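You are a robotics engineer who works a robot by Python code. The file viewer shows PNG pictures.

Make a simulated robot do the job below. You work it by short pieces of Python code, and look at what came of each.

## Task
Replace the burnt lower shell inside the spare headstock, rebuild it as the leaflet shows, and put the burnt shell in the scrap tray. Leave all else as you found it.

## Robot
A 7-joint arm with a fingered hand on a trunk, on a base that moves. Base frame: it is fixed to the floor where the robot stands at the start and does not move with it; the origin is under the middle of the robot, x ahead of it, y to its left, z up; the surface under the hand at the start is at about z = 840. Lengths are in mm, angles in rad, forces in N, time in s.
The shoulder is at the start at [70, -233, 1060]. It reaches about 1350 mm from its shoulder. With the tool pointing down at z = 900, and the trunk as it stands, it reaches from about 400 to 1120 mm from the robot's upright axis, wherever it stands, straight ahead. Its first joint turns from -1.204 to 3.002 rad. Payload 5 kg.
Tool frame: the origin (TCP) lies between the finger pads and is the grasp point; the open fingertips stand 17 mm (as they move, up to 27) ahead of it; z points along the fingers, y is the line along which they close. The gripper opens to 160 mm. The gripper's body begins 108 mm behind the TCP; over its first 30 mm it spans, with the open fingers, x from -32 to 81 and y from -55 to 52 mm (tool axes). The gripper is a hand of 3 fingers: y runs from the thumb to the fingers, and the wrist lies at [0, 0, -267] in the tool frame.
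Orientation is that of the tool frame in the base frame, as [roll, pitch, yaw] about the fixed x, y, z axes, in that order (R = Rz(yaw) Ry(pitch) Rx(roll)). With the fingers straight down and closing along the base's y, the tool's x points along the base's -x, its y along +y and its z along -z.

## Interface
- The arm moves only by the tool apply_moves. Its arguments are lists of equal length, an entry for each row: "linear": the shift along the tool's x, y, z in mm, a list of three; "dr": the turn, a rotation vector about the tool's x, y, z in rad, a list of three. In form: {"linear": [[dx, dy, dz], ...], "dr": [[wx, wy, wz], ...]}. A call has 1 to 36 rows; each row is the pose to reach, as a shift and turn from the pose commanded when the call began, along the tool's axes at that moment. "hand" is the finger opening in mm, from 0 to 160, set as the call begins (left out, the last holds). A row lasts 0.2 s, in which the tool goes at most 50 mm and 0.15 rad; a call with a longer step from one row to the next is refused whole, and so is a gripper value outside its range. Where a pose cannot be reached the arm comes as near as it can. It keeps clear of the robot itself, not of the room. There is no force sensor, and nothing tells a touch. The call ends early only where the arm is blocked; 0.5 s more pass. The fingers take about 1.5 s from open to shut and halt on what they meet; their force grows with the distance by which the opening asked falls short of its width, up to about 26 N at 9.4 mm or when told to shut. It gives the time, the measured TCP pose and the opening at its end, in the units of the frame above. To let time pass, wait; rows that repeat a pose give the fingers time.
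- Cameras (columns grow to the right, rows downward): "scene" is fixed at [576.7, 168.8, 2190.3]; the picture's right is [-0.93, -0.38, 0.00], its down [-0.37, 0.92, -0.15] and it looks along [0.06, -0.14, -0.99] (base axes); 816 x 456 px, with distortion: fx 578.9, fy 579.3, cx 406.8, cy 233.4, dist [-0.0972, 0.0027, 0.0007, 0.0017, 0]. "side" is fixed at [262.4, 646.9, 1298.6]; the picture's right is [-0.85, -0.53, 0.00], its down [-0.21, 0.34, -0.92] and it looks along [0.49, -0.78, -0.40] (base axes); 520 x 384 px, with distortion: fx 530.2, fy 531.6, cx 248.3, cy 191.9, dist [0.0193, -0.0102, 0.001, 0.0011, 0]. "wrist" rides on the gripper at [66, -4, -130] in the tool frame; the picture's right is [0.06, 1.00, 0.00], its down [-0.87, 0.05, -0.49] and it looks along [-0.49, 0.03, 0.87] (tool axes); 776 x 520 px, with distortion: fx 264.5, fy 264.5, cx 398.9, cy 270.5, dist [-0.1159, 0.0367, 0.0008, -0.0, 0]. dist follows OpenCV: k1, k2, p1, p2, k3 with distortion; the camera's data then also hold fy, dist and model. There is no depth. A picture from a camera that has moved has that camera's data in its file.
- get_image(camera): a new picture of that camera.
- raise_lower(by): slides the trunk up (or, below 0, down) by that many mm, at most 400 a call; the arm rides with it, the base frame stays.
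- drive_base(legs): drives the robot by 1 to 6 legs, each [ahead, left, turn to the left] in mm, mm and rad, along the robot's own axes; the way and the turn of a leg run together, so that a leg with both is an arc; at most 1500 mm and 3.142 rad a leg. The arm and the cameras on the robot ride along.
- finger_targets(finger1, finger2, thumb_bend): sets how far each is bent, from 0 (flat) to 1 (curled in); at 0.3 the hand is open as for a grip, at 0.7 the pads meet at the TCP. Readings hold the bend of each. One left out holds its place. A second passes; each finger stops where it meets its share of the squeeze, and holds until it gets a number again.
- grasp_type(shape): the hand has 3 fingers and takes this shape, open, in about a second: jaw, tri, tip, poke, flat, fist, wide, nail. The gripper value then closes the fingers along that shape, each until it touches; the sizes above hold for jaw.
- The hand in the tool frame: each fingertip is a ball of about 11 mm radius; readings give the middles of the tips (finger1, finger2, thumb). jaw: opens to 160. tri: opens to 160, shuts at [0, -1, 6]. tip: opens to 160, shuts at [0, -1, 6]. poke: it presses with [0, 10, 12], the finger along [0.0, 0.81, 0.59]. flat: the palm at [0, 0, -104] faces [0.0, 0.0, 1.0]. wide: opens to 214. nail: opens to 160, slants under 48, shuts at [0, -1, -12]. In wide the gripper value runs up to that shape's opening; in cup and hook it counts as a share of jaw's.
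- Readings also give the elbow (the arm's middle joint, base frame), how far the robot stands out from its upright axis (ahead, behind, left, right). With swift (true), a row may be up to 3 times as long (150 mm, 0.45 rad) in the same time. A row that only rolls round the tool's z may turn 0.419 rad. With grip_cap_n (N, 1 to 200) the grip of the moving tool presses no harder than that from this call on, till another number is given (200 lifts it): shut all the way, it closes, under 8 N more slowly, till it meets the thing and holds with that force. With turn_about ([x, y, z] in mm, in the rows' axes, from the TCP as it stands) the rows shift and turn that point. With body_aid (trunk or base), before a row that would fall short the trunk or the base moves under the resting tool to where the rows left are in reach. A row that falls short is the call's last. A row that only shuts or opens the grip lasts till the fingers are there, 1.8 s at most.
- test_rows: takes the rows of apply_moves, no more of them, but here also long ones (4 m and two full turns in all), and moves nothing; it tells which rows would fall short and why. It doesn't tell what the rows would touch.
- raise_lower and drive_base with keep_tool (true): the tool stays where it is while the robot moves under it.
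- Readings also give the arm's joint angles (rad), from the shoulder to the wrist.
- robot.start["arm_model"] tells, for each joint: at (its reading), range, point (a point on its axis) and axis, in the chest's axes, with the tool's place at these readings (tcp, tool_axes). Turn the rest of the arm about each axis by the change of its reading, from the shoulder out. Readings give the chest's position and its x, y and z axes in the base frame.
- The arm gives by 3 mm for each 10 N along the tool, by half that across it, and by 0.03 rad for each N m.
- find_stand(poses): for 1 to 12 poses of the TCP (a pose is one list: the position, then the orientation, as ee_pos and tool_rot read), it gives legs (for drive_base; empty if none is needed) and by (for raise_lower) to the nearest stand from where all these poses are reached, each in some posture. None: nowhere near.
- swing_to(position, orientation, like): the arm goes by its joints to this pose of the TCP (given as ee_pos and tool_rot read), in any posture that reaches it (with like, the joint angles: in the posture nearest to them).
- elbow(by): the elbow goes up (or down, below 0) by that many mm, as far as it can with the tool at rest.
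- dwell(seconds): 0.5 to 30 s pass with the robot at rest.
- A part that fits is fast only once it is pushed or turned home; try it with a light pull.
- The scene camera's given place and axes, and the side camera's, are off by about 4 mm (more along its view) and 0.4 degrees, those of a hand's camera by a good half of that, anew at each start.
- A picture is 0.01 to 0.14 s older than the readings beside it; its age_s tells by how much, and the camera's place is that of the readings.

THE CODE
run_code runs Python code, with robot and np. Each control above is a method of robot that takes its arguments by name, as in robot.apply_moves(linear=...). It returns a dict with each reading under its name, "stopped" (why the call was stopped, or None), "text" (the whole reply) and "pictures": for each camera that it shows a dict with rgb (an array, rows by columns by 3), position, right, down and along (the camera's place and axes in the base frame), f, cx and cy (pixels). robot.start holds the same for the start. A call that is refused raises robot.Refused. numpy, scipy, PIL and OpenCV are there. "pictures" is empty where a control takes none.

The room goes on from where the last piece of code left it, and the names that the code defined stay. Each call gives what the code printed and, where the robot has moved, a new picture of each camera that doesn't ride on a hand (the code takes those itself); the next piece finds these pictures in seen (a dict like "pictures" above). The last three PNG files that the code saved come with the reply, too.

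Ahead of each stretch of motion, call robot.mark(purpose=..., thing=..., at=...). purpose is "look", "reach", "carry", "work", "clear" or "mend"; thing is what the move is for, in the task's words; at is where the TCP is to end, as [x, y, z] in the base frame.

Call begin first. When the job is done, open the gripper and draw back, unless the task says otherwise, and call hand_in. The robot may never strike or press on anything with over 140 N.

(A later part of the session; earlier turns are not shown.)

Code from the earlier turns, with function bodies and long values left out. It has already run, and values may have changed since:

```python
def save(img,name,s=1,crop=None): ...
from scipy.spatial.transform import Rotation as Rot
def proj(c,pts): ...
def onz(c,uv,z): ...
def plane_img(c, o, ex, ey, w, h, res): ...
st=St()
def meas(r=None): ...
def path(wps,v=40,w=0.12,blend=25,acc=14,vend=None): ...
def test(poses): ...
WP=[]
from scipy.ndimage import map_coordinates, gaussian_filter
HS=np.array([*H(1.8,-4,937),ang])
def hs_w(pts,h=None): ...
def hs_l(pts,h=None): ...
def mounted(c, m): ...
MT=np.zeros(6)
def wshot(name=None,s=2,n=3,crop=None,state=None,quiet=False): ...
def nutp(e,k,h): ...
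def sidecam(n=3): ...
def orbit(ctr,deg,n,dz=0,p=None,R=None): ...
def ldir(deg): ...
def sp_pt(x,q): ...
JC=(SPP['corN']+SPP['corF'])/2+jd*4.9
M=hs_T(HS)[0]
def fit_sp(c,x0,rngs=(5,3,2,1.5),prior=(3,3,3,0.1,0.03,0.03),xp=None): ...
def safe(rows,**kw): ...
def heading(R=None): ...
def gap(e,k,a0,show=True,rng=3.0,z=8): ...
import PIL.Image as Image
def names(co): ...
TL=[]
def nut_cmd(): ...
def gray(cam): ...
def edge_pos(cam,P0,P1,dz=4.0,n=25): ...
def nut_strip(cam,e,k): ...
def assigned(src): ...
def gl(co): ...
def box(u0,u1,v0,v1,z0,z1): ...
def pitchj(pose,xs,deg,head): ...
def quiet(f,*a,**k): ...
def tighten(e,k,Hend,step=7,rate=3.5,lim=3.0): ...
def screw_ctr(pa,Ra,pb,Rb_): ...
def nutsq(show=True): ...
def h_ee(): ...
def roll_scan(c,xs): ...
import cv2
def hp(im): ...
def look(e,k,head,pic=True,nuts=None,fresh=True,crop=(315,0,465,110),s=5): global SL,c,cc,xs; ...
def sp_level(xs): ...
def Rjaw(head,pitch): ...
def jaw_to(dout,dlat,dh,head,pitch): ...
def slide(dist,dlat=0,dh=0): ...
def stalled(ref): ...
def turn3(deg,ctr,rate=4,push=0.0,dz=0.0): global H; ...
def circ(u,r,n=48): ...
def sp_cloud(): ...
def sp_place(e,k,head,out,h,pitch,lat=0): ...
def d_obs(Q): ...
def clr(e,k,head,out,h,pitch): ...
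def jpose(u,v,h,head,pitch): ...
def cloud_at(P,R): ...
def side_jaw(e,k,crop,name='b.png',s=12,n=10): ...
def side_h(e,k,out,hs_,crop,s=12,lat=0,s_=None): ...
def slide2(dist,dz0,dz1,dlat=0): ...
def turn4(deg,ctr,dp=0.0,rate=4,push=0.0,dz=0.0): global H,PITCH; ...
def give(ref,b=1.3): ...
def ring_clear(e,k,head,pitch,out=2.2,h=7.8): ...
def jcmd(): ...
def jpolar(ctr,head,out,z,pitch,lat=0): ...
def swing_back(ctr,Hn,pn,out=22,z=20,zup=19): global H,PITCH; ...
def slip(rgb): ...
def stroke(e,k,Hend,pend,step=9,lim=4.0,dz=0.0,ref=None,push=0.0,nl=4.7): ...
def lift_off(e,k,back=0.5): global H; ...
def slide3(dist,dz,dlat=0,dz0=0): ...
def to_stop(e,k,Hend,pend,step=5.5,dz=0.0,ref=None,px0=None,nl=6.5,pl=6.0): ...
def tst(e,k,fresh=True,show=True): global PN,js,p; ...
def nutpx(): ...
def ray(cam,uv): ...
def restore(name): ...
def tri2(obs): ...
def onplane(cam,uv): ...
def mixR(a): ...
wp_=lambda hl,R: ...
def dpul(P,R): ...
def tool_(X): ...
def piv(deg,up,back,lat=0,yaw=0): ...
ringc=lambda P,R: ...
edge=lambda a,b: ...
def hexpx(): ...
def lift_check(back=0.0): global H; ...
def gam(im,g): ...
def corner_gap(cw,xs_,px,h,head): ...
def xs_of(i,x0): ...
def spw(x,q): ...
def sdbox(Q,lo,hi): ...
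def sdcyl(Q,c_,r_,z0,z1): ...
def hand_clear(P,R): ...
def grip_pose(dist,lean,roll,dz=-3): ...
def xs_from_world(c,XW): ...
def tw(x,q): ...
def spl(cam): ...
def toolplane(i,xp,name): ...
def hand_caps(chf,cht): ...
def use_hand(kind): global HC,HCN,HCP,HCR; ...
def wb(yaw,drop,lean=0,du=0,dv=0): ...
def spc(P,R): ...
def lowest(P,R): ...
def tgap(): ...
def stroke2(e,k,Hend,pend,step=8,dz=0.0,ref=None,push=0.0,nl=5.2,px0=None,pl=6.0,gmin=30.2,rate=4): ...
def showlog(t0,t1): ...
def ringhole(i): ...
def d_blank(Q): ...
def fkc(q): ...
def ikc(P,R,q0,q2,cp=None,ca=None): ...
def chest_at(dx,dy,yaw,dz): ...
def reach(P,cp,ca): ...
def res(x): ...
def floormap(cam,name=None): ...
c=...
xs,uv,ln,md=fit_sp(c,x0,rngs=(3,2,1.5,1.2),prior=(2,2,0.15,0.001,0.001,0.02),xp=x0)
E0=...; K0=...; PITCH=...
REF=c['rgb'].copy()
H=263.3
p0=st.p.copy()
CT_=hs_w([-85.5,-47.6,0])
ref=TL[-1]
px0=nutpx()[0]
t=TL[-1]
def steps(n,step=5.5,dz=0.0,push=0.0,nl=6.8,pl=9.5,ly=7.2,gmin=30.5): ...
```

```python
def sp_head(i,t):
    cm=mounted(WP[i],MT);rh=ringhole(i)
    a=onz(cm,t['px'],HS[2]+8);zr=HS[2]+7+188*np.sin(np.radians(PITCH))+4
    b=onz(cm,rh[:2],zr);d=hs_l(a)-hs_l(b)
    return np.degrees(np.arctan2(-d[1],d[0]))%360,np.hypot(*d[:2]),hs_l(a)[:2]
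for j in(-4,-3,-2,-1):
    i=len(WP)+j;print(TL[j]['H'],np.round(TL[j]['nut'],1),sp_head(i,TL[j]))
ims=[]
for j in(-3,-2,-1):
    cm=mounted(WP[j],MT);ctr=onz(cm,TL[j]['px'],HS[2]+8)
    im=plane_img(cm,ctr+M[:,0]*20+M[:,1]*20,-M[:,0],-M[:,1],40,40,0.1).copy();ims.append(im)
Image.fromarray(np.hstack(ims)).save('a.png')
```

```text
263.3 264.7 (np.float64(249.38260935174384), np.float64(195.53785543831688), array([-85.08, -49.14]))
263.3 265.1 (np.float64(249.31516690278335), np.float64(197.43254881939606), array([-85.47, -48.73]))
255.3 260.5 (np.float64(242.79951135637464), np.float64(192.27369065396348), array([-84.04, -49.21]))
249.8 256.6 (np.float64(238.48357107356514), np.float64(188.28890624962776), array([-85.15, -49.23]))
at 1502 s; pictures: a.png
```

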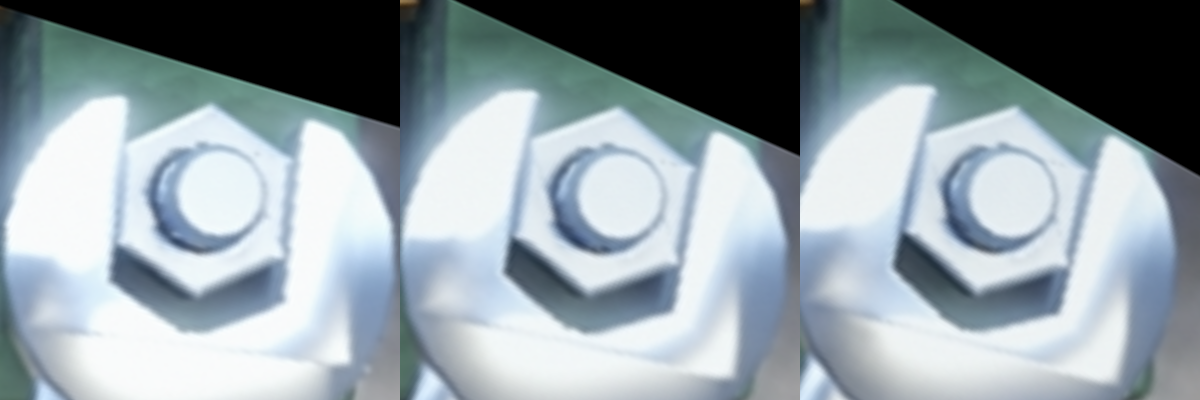

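```python
robot.mark(purpose='clear',thing='spanner off the near chuck-side cap nut',at=orbit(CT_,6,1)[0][0].tolist())
rows=[orbit(CT_,6.0*a,1,dz=0.4*a)[0] for a in(0.3,0.7,1)]
r=safe(rows,quiet=True);H+=6.0
print(tst(-1,-1));print(tgap(),hs_l(jcmd()),hs_l(nut_cmd()))
save(np.concatenate([WP[i]['rgb'][0:400,340:470] for i in (-4,-3,-2,-1)],1),'b.png',2.4)
```

```text
cmd 255.8 nut 257.5 (flats 47.5, score 43) out 4.9 lat -0.3 | lag [-1.6 -1.6 -0.3] yaw 0.04 tips y [16.0, 16.9, -15.4] | slip [[4.8, 2.9], [3.8, 2.1]] h_ee 5.8 px [403.4  42.3]
(np.float64(4.9128161456444985), np.float64(-0.34568904105624393))
31.85 [-85.73 -51.9    5.39] [-87.58 -47.38   9.89]
at 1503 s; pictures: scene, side, a.png, b.png
```

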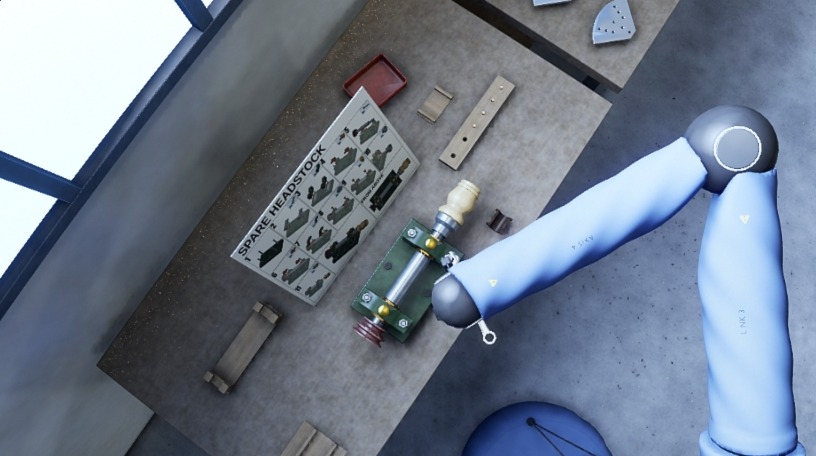

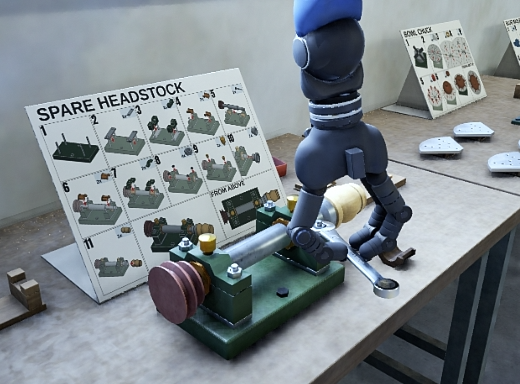

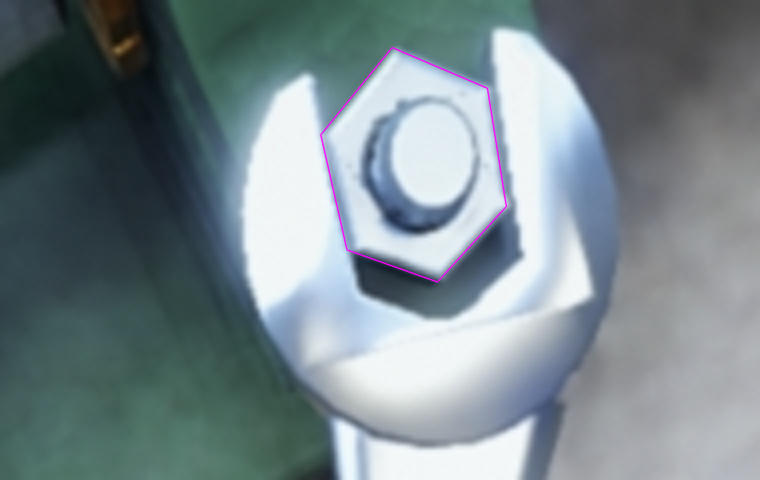

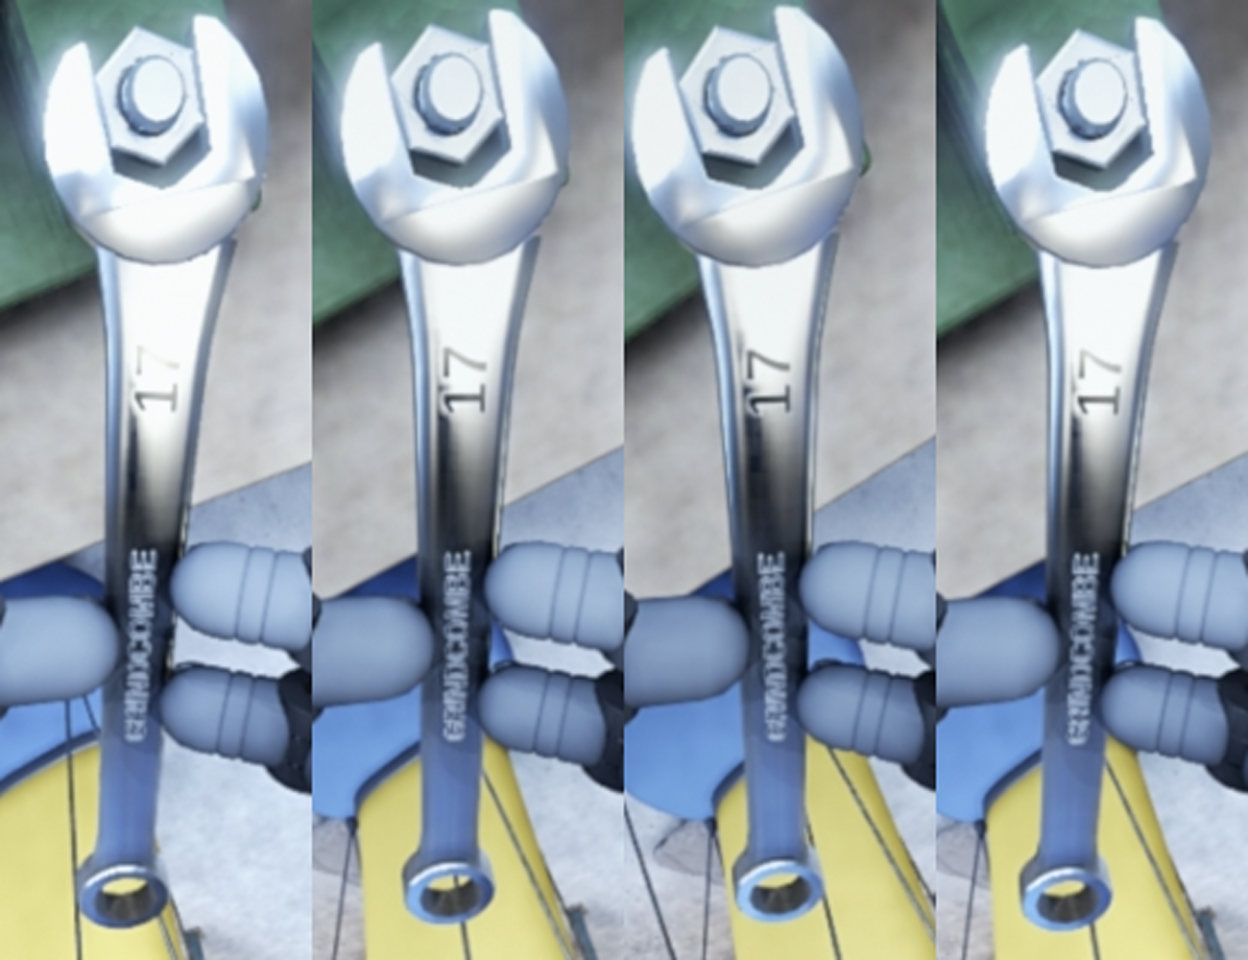

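```python
p0=st.p.copy();ax=ldir(H)*np.cos(np.radians(PITCH))
robot.mark(purpose='clear',thing='spanner off the near chuck-side cap nut',at=(p0-ax*6).tolist())
rows=[(p0+ldir(H+90)*1.3*min(1,a*3+0.5)-ax*6*a+[0,0,0.6*a],st.R) for a in(0.0,0.15,0.45,0.8,1)]
r=safe(rows,quiet=True)
nutsq();print(tgap())
save(np.concatenate([WP[i]['rgb'][0:400,340:470] for i in (-5,-2,-1)],1),'b.png',2.4)
```

```text
xs [97.1 -3.5  1.5] [ 9.5  0.  -1.6] jaw [4.2 1.4 6.5 0.3] tips [[15.8, 16.0, -10.9], [-15.1, 16.9, -11.1], [-0.1, -15.4, -13.0]] 7.6 ee z 14.3
31.85
at 1505 s; pictures: scene, side, a.png, b.png
```

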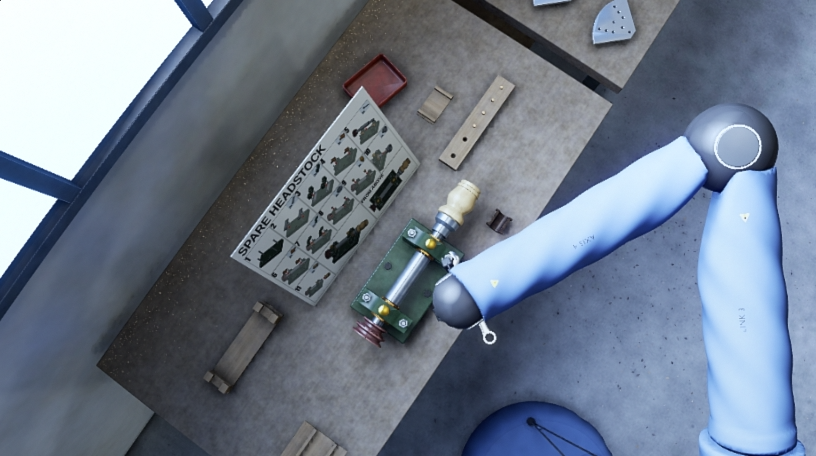

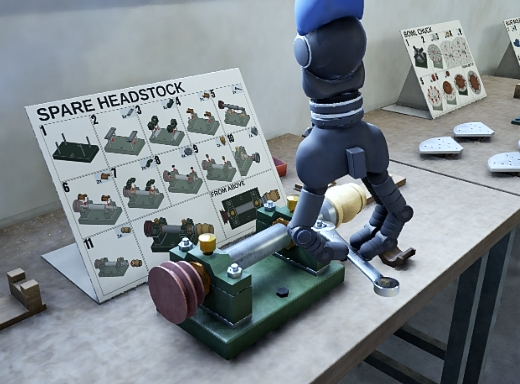

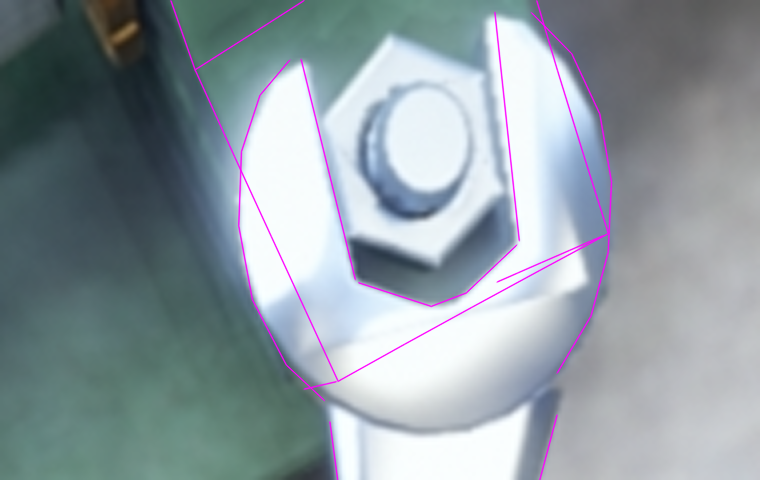

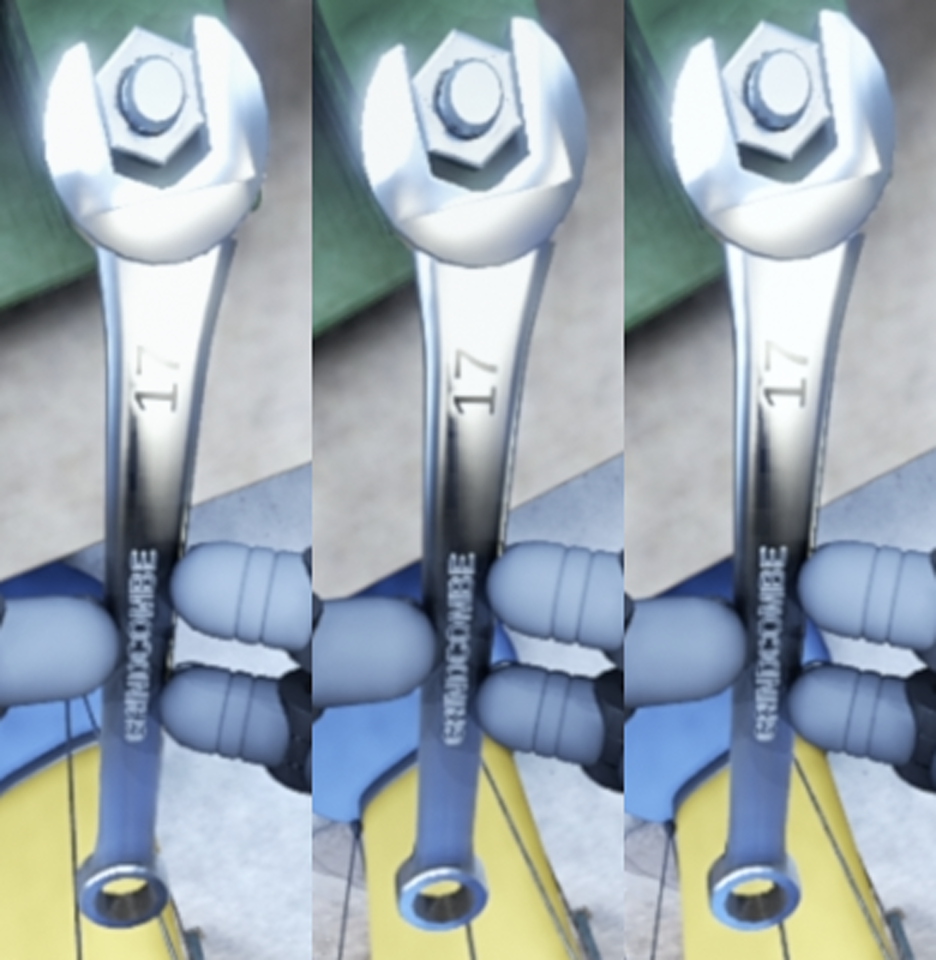

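```python
print(tst(-1,-1));print(hs_l(meas()[0])-hs_l(st.p), st.R.T@(meas()[0]-st.p), np.degrees(Rot.from_matrix(st.R.T@meas()[1]).as_rotvec()))
ims=[]
idx=[(len(WP)-6,TL[-5]),(len(WP)-4,TL[-3]),(len(WP)-3,TL[-2]),(len(WP)-1,TL[-1])]
for i,t in idx:
    cm=mounted(WP[i],MT);ctr=onz(cm,t['px'],HS[2]+8);hd=t['nut'];hd=TL[-1]['nut'] if t is not TL[-5] else hd
    X=-ldir(hd+90);Y=-ldir(hd)
    im=plane_img(cm,ctr-X*16-Y*17,X,Y,32,36,0.08).copy();ims.append(im)
    print(i,np.degrees(Rot.from_matrix(WP[i]['cmd'][1].T@WP[i]['R']).as_rotvec()),WP[i]['cmd'][1].T@(WP[i]['tcp']-WP[i]['cmd'][0]))
Image.fromarray(np.hstack(ims)).save('b.png')
s_=sidecam(12);save(s_['rgb'],'c.png',8,(300,215,420,305))
```

```text
cmd 255.8 nut 257.5 (flats 47.5, score 40) out 4.7 lat -0.5 | lag [ 1.4 -0.7 -0.3] yaw 0.05 tips y [16.0, 16.9, -15.4] | slip [[4.0, -1.0], [3.6, -0.7]] h_ee 7.5 px [402.4  37.7]
(np.float64(4.654477544030931), np.float64(-0.5412656815405439))
[-0.16  2.08 -0.05] [ 1.87 -0.9  -0.21] [-0.13  0.06  0.07]
490 [-0.22 -0.1   0.02] [-3.66  1.01 -2.18]
492 [-0.52  0.08 -0.57] [-2.14  7.33  2.21]
493 [-0.21 -0.02 -0.03] [-1.62 -1.59 -0.27]
495 [-0.19  0.09 -0.03] [ 1.37 -0.69 -0.28]
at 1509 s; pictures: a.png, b.png, c.png
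```

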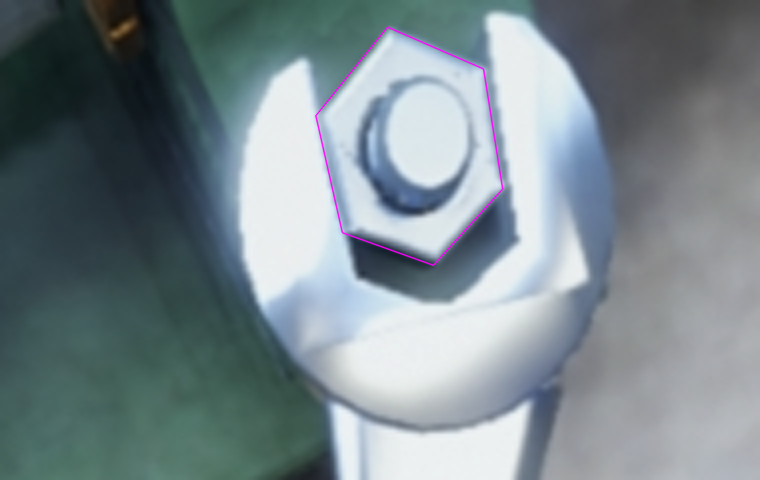

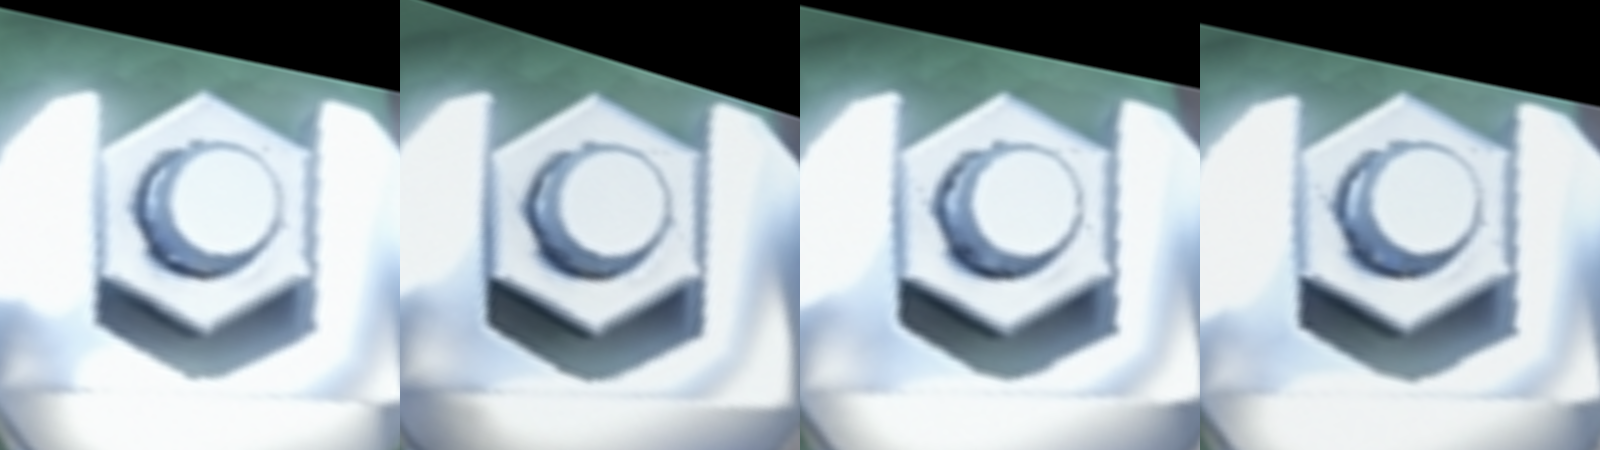

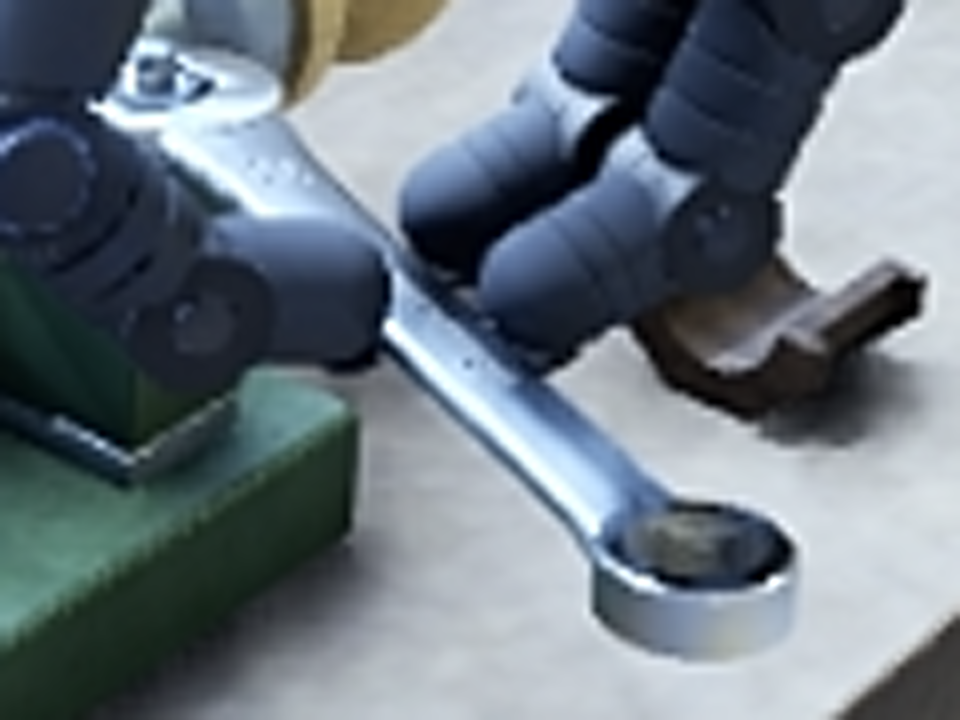

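```python
rows=[orbit(CT_,1.4*a,1)[0] for a in(0.5,1,1)]
r=safe(rows,quiet=True);H+=1.4
print(tst(-1,-1));print(tgap())
save(np.concatenate([WP[i]['rgb'][0:400,340:470] for i in (-4,-2,-1)],1),'b.png',2.4)
```

```text
cmd 257.2 nut 255.8 (flats 45.8, score 36) out 0.5 lat 0.5 | lag [-1.1  1.2 -1.3] yaw -0.09 tips y [16.0, 15.6, -15.4] | slip [[4.9, -0.8], [3.8, -0.6]] h_ee 7.0 px [408.1  49.7]
(np.float64(0.48778017032468807), np.float64(0.5349316336102116))
31.200000000000003
at 1513 s; pictures: scene, side, a.png, b.png
```

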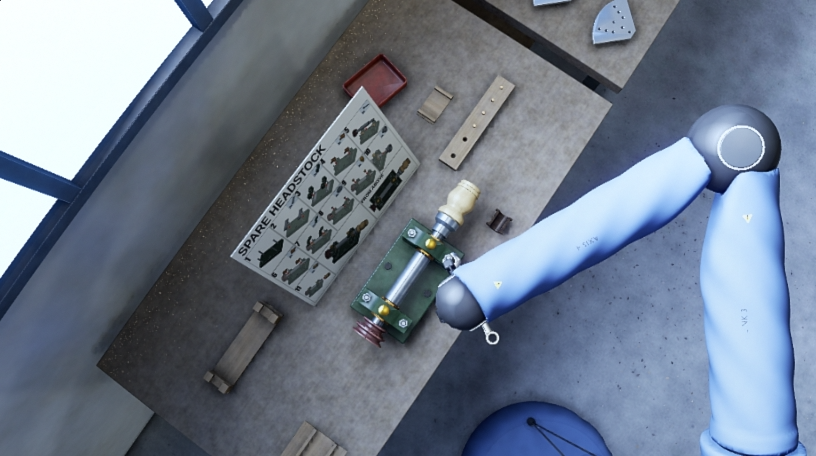

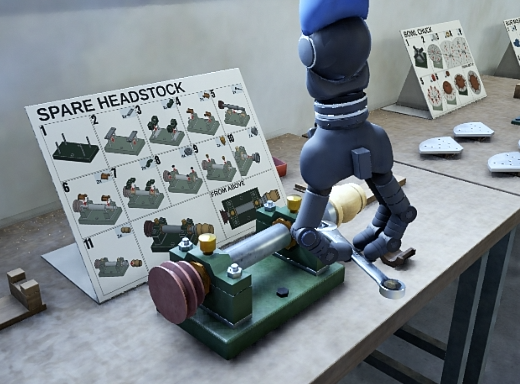

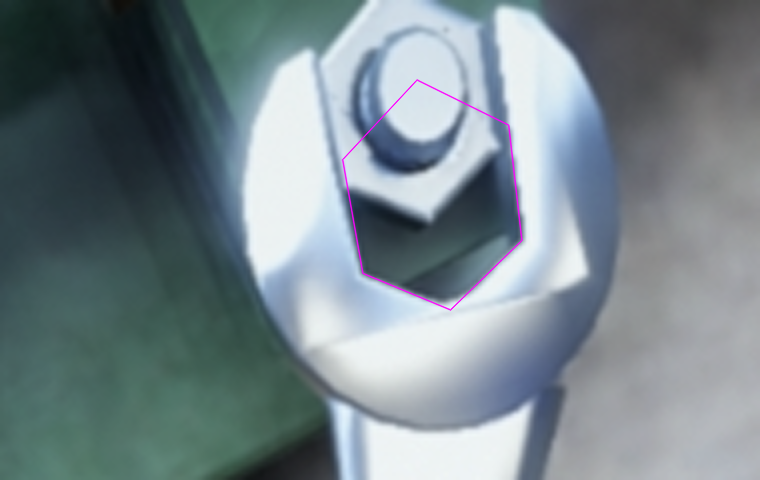

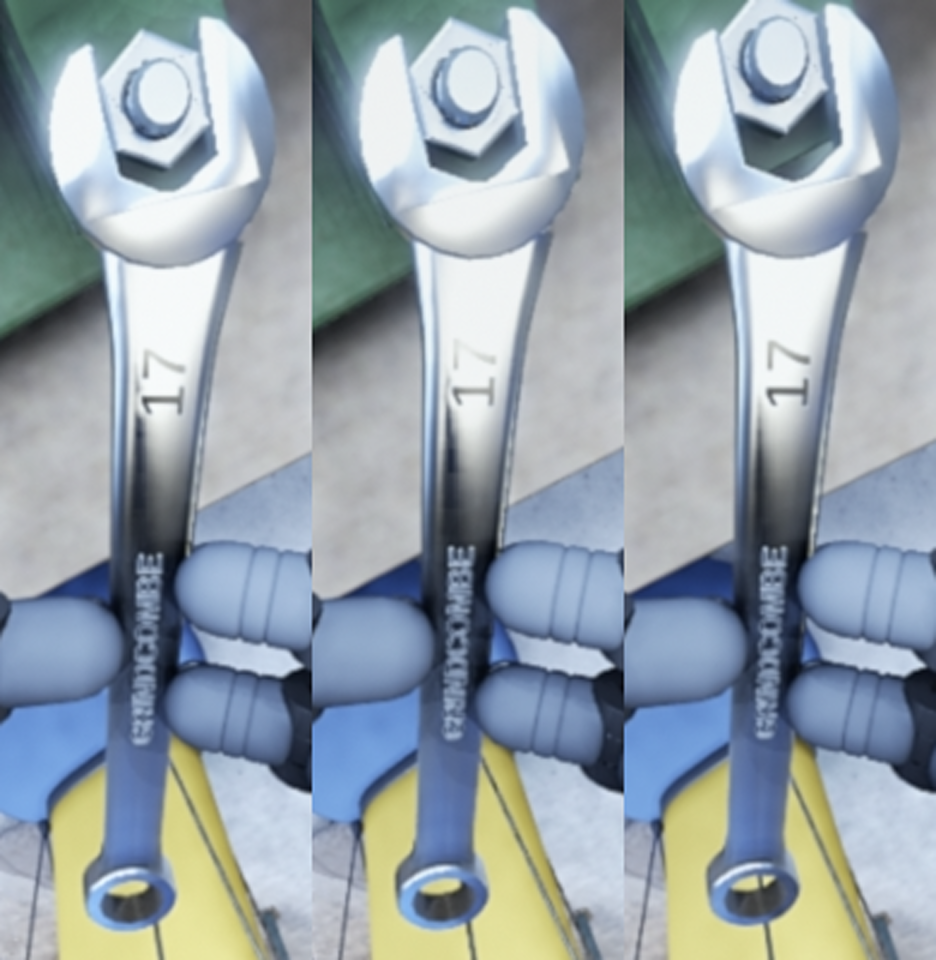

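```python
print(np.round(st.last['joint angles'],2),st.last['elbow'])
c['sm']=[gaussian_filter(c['rgb'][...,k_].astype(float),0.5) for k_ in range(3)]
x0=xs.copy()
x_,uv,ln,md=fit_sp(c,x0,rngs=(3,2,1.5,1.2),prior=(2,2,0.15,0.001,0.001,0.02),xp=x0);print(x_[:3],np.degrees(x_[3:]),md,len(uv))
x2,uv,ln,md=fit_sp(c,x_,rngs=(2,1.5,1.2),prior=(2,2,2,0.001,0.03,0.02),xp=x_);print(x2[:3],np.degrees(x2[3:]),md,len(uv))
xs=x_
NCF=hs_w([-85.9,48.6,0])
p0=st.p.copy();ax=ldir(H)
up=jpolar(NCF,46,24,27,9)
wps=[(p0-ax*13+[0,0,1.2],st.R,6),(p0-ax*18+[0,0,16],st.R,10),(*jpose(-78,-70,44,243,4),22),(*jpose(-85,-52,60,190,5),28),(*jpose(-90,-18,64,130,6),28),(*jpose(-98,5,62,88,8),28),(*jpose(-103,48,52,55,9),24),(up[0]+[0,0,12],up[1],14),(up[0],up[1],10)]
rows=path(wps,v=26,acc=5,blend=8,w=0.125)
use_hand('nail');print(len(rows))
for P,R2 in rows:
    Q=cloud_at(P,R2);d_=d_obs(Q);hc=hand_clear(P,R2);km=min(hc,key=lambda k:hc[k][0])
    print(np.round(hs_l(P+R2@sp_pt(xs,JC))).astype(int).tolist(),round((heading(R2)+106)%360),'oil',round(d_['oil']),'leaf',round(d_['leaf']),'hump',round(d_['hump']),'blank',round(d_blank(Q).min()),km,hc[km][0])
print(test(rows[::2]))
```

```text
[ 2.1   1.08 -2.38  2.18 -1.31  0.09 -1.42] [251.6, -187.7, 1477.0]
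[97.16 -3.04  1.49] [ 9.5   0.01 -1.26] 0.3321866472211793 307
[97.27 -3.04  1.96] [ 9.5  -0.69 -1.21] 0.23675774265320026 315
38
[-83, -60, 6] 257 oil 34 leaf 204 hump 12 blank 20 Pblk 68.4
[-82, -65, 7] 257 oil 39 leaf 209 hump 17 blank 25 Pblk 71.3
[-81, -69, 11] 257 oil 43 leaf 214 hump 22 blank 30 Pblk 75.4
[-80, -72, 18] 257 oil 46 leaf 221 hump 29 blank 36 nuts 81.0
[-80, -73, 26] 255 oil 46 leaf 224 hump 33 blank 38 nuts 82.1
[-79, -71, 34] 250 oil 44 leaf 227 hump 36 blank 39 nuts 79.7
[-79, -70, 43] 243 oil 42 leaf 230 hump 40 blank 44 nuts 77.7
[-83, -66, 46] 237 oil 37 leaf 228 hump 38 blank 43 nuts 73.2
[-87, -62, 48] 230 oil 33 leaf 225 hump 36 blank 42 nuts 69.6
[-89, -59, 50] 223 oil 30 leaf 223 hump 35 blank 42 nuts 68.9
[-91, -57, 52] 216 oil 28 leaf 222 hump 35 blank 43 oil 67.6
[-91, -55, 54] 209 oil 26 leaf 222 hump 37 blank 44 oil 65.3
[-90, -54, 56] 203 oil 25 leaf 222 hump 39 blank 45 oil 65.0
[-88, -53, 58] 196 oil 23 leaf 222 hump 41 blank 47 spin 65.7
[-87, -52, 60] 189 oil 21 leaf 217 hump 43 blank 48 spin 66.2
[-92, -50, 61] 182 oil 21 leaf 197 hump 43 blank 48 spin 65.9
[-95, -48, 61] 175 oil 21 leaf 177 hump 44 blank 47 oil 60.2
[-97, -46, 61] 168 oil 22 leaf 157 hump 44 blank 47 oil 56.0
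[-98, -42, 62] 161 oil 22 leaf 138 hump 45 blank 47 oil 53.9
[-98, -38, 62] 154 oil 23 leaf 120 hump 45 blank 46 oil 54.4
[-97, -34, 63] 147 oil 23 leaf 102 hump 46 blank 46 oil 57.2
[-94, -28, 63] 140 oil 23 leaf 85 hump 45 blank 45 oil 59.6
[-91, -21, 64] 133 oil 23 leaf 69 hump 46 blank 45 nuts 60.9
[-91, -18, 64] 126 oil 22 leaf 59 hump 46 blank 45 nuts 61.5
[-93, -17, 63] 119 oil 22 leaf 52 hump 45 blank 45 nuts 62.7
[-94, -14, 63] 112 oil 21 leaf 47 hump 45 blank 44 oil 64.4
[-95, -10, 63] 105 oil 20 leaf 42 hump 44 blank 43 nuts 65.2
[-96, -5, 62] 98 oil 20 leaf 39 hump 44 blank 42 nuts 66.2
[-97, 2, 62] 92 oil 19 leaf 37 hump 43 blank 41 nuts 68.8
[-98, 9, 61] 85 oil 18 leaf 36 hump 42 blank 39 nuts 71.4
[-98, 16, 59] 78 oil 16 leaf 36 hump 40 blank 37 nuts 74.6
[-99, 25, 57] 71 oil 14 leaf 38 hump 38 blank 36 nuts 79.4
[-100, 35, 54] 64 oil 15 leaf 40 hump 36 blank 35 leaf 77.4
[-102, 44, 53] 59 oil 20 leaf 42 hump 34 blank 37 leaf 72.9
[-103, 54, 48] 53 oil 29 leaf 43 hump 30 blank 37 leaf 66.5
[-103, 64, 39] 48 oil 37 leaf 42 hump 31 blank 35 leaf 58.0
[-103, 66, 31] 47 oil 40 leaf 39 hump 29 blank 32 leaf 53.3
[-103, 66, 27] 47 oil 40 leaf 37 hump 27 blank 29 leaf 51.4
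every row is in reach
fingertips at the last pose, as now bent (base frame): [[684.0, -96.0, 995.0], [693.0, -124.0, 999.0], [658.0, -120.0, 994.0]]
at 1515 s; pictures: scene, side
```

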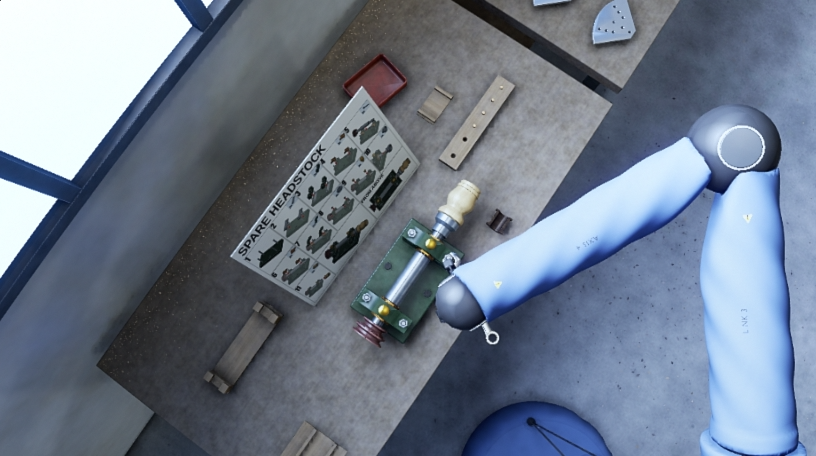

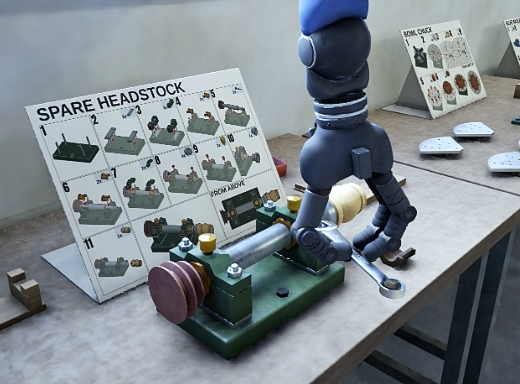

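```python
rows=path(wps,v=26,acc=5,blend=8,w=0.138);print(len(rows))
robot.mark(purpose='carry',thing='spanner to the far chuck-side cap nut',at=up[0].tolist())
r=safe(rows,quiet=True);H=46;E0,K0=-1,1;PITCH=9
print(r['stopped'],np.round(r['joint angles'],2),r['elbow'],tgap())
c=wshot(n=5,quiet=True);c['sm']=[gaussian_filter(c['rgb'][...,k_].astype(float),0.5) for k_ in range(3)]
x_,uv,ln,md=fit_sp(c,xs.copy(),rngs=(3,2,1.5,1.2),prior=(2,2,0.15,0.001,0.001,0.02),xp=xs.copy());print(x_[:3],np.degrees(x_[3:]),md,len(uv))
x2,uv,ln,md=fit_sp(c,x_,rngs=(2,1.5,1.2),prior=(2,2,2,0.001,0.03,0.02),xp=x_);print(x2[:3],np.degrees(x2[3:]),md,len(uv))
save(c['rgb'],'b.png',1.6)
save(np.concatenate([REF[0:400,340:470],WP[-2]['rgb'][0:400,340:470],WP[-1]['rgb'][0:400,340:470]],1),'a.png',2.4)
```

```text
35
None [ 1.97  1.22 -2.14  1.7  -1.21 -0.08  1.71] [205.3, -223.6, 1423.8] 31.200000000000003
[97.52 -3.33  1.47] [ 9.5   0.01 -1.32] 0.38684036071582695 311
[97.59 -3.37  1.67] [ 9.5  -0.13 -1.37] 0.3832529740431686 310
at 1522 s; pictures: scene, side, b.png, a.png
```

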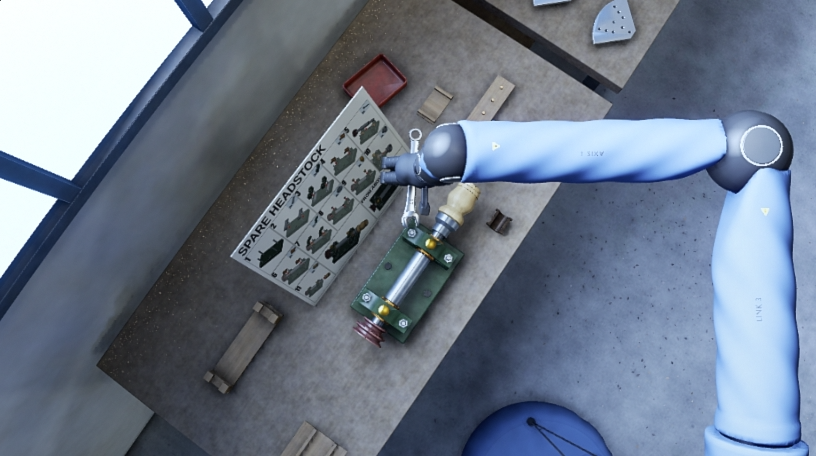

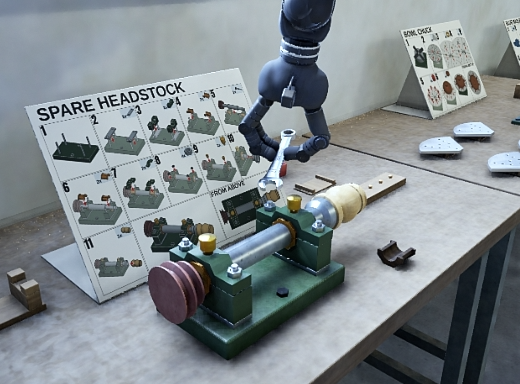

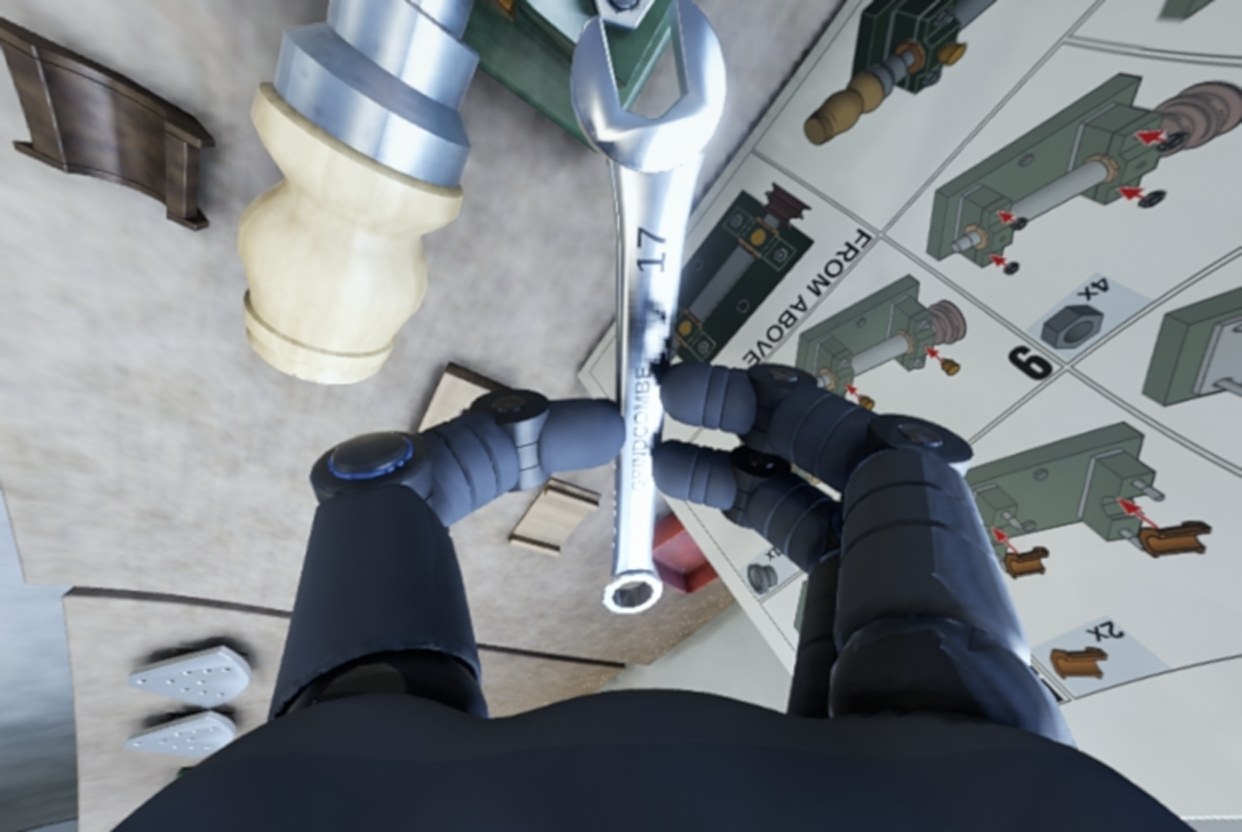

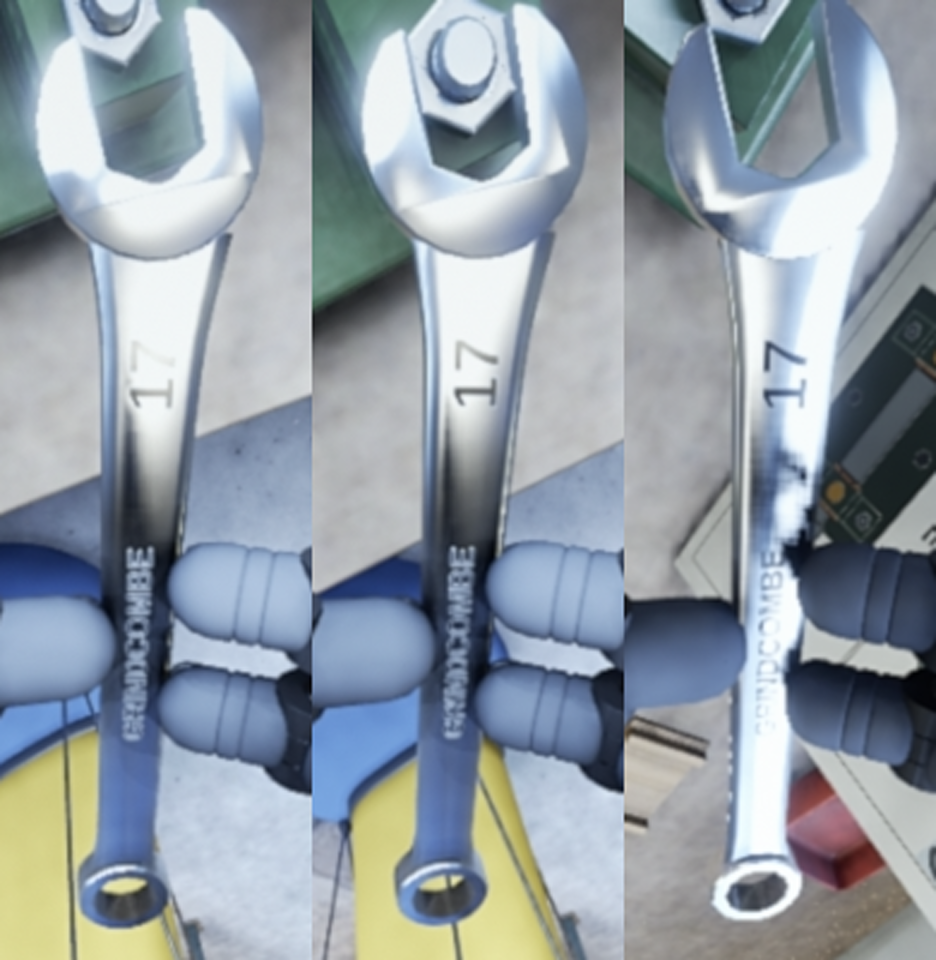

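```python
xs=x_;XS0=xs.copy();REF=c['rgb'].copy()
js,p=look(-1,1,H,nuts=(),crop=(280,0,520,140),s=5,fresh=False)
im1=Image.open('a.png').copy();im1.save('c.png')
print('ee z',st.last['ee_pos'][2]-HS[2],h_ee(),tgap(),hs_l(jcmd()))
g=gap(-1,1,16)
s_=sidecam(12);side_h(-1,1,24,(28,31),(225,165,335,235),s=8,s_=s_)
```

```text
spanner in hand [97.5  -3.27  1.46] [ 9.5   0.   -1.31] 0.38 312 slip px [(np.float64(0.0), np.float64(-0.0), 1.0), (np.float64(0.0), np.float64(0.0), 1.0)]
  fit: tcp shift [1.93 0.4  0.14] rot [ 1.69 -0.75 -0.28] n 28 md 0.09
jaw: out, lateral, height, angle [22.99  0.38 31.65  0.05]
ee z 45.95407680614824 30.64549692835451 31.200000000000003 [-102.39   65.5    26.93]
  nut flats 23.4 (score 22, off [-1.7  0.2]) -> jaw heading wanted 53.4; out, lat, h, angle [22.43  3.91 31.39 -7.29] ee z 46.0
at 1522 s; pictures: a.png, t.png, b.png
```

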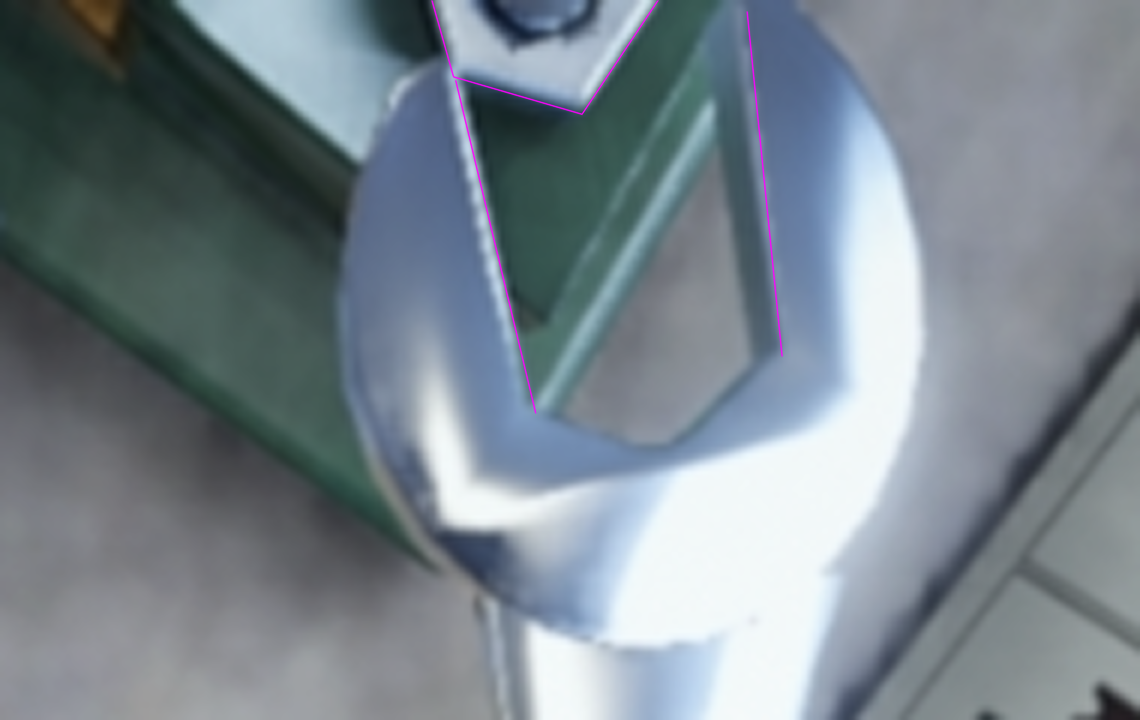

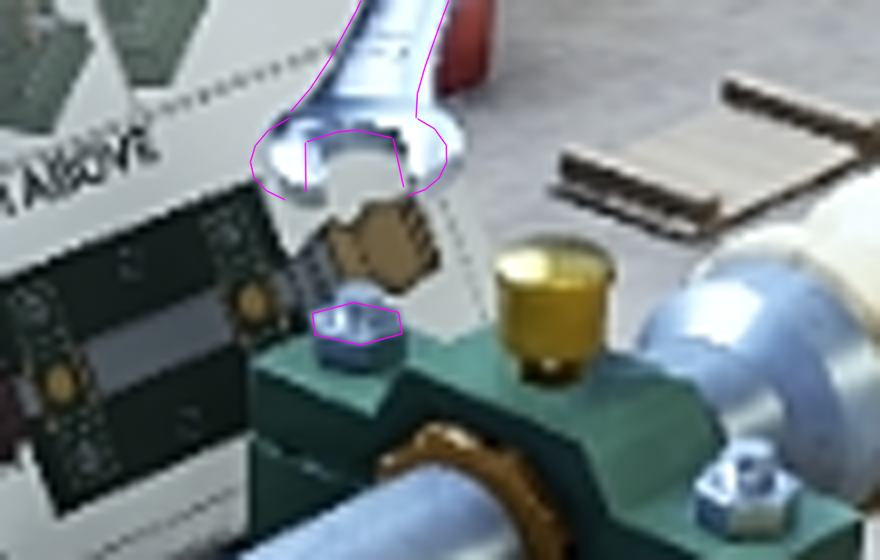

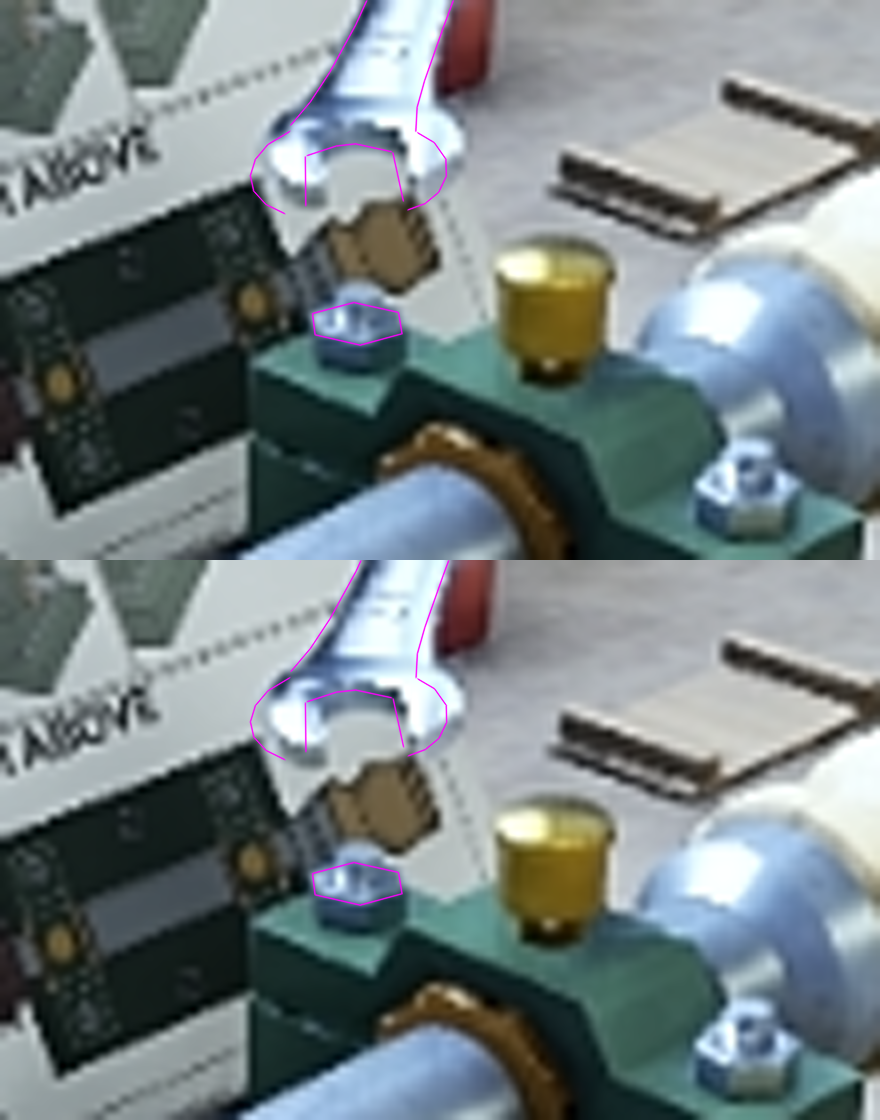

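```python
ims=[]
for i in range(455,len(WP)):
    cm=mounted(WP[i],MT);P=nutp(-1,1,8);d=P-cm['position']
    if d@cm['along']<50: continue
    x,y=proj(cm,[P])[0]
    if 10<x<766 and 0<y<420 and np.linalg.norm(d)<260:
        im=plane_img(cm,P+M[:,0]*18+M[:,1]*18,-M[:,0],-M[:,1],36,36,0.15).copy();cv2.putText(im,str(i),(2,14),0,.5,(255,0,0),1);ims.append(im);print(i,round(x),round(y),round(np.linalg.norm(d)),end=' | ')
while len(ims)%6: ims.append(np.zeros_like(ims[0]))
Image.fromarray(np.vstack([np.hstack(ims[j:j+6]) for j in range(0,len(ims),6)])).save('a.png')
```

```text
455 392 71 134 | 456 393 71 134 | 457 390 77 144 | 458 390 77 144 | 459 589 141 158 | 460 606 35 186 | 471 395 41 134 | 472 399 44 134 | 473 399 45 134 | 474 399 45 134 | 475 393 78 154 | 476 389 84 136 | 477 389 84 135 | 478 393 86 144 | 479 584 149 158 |
at 1522 s; pictures: a.png
```

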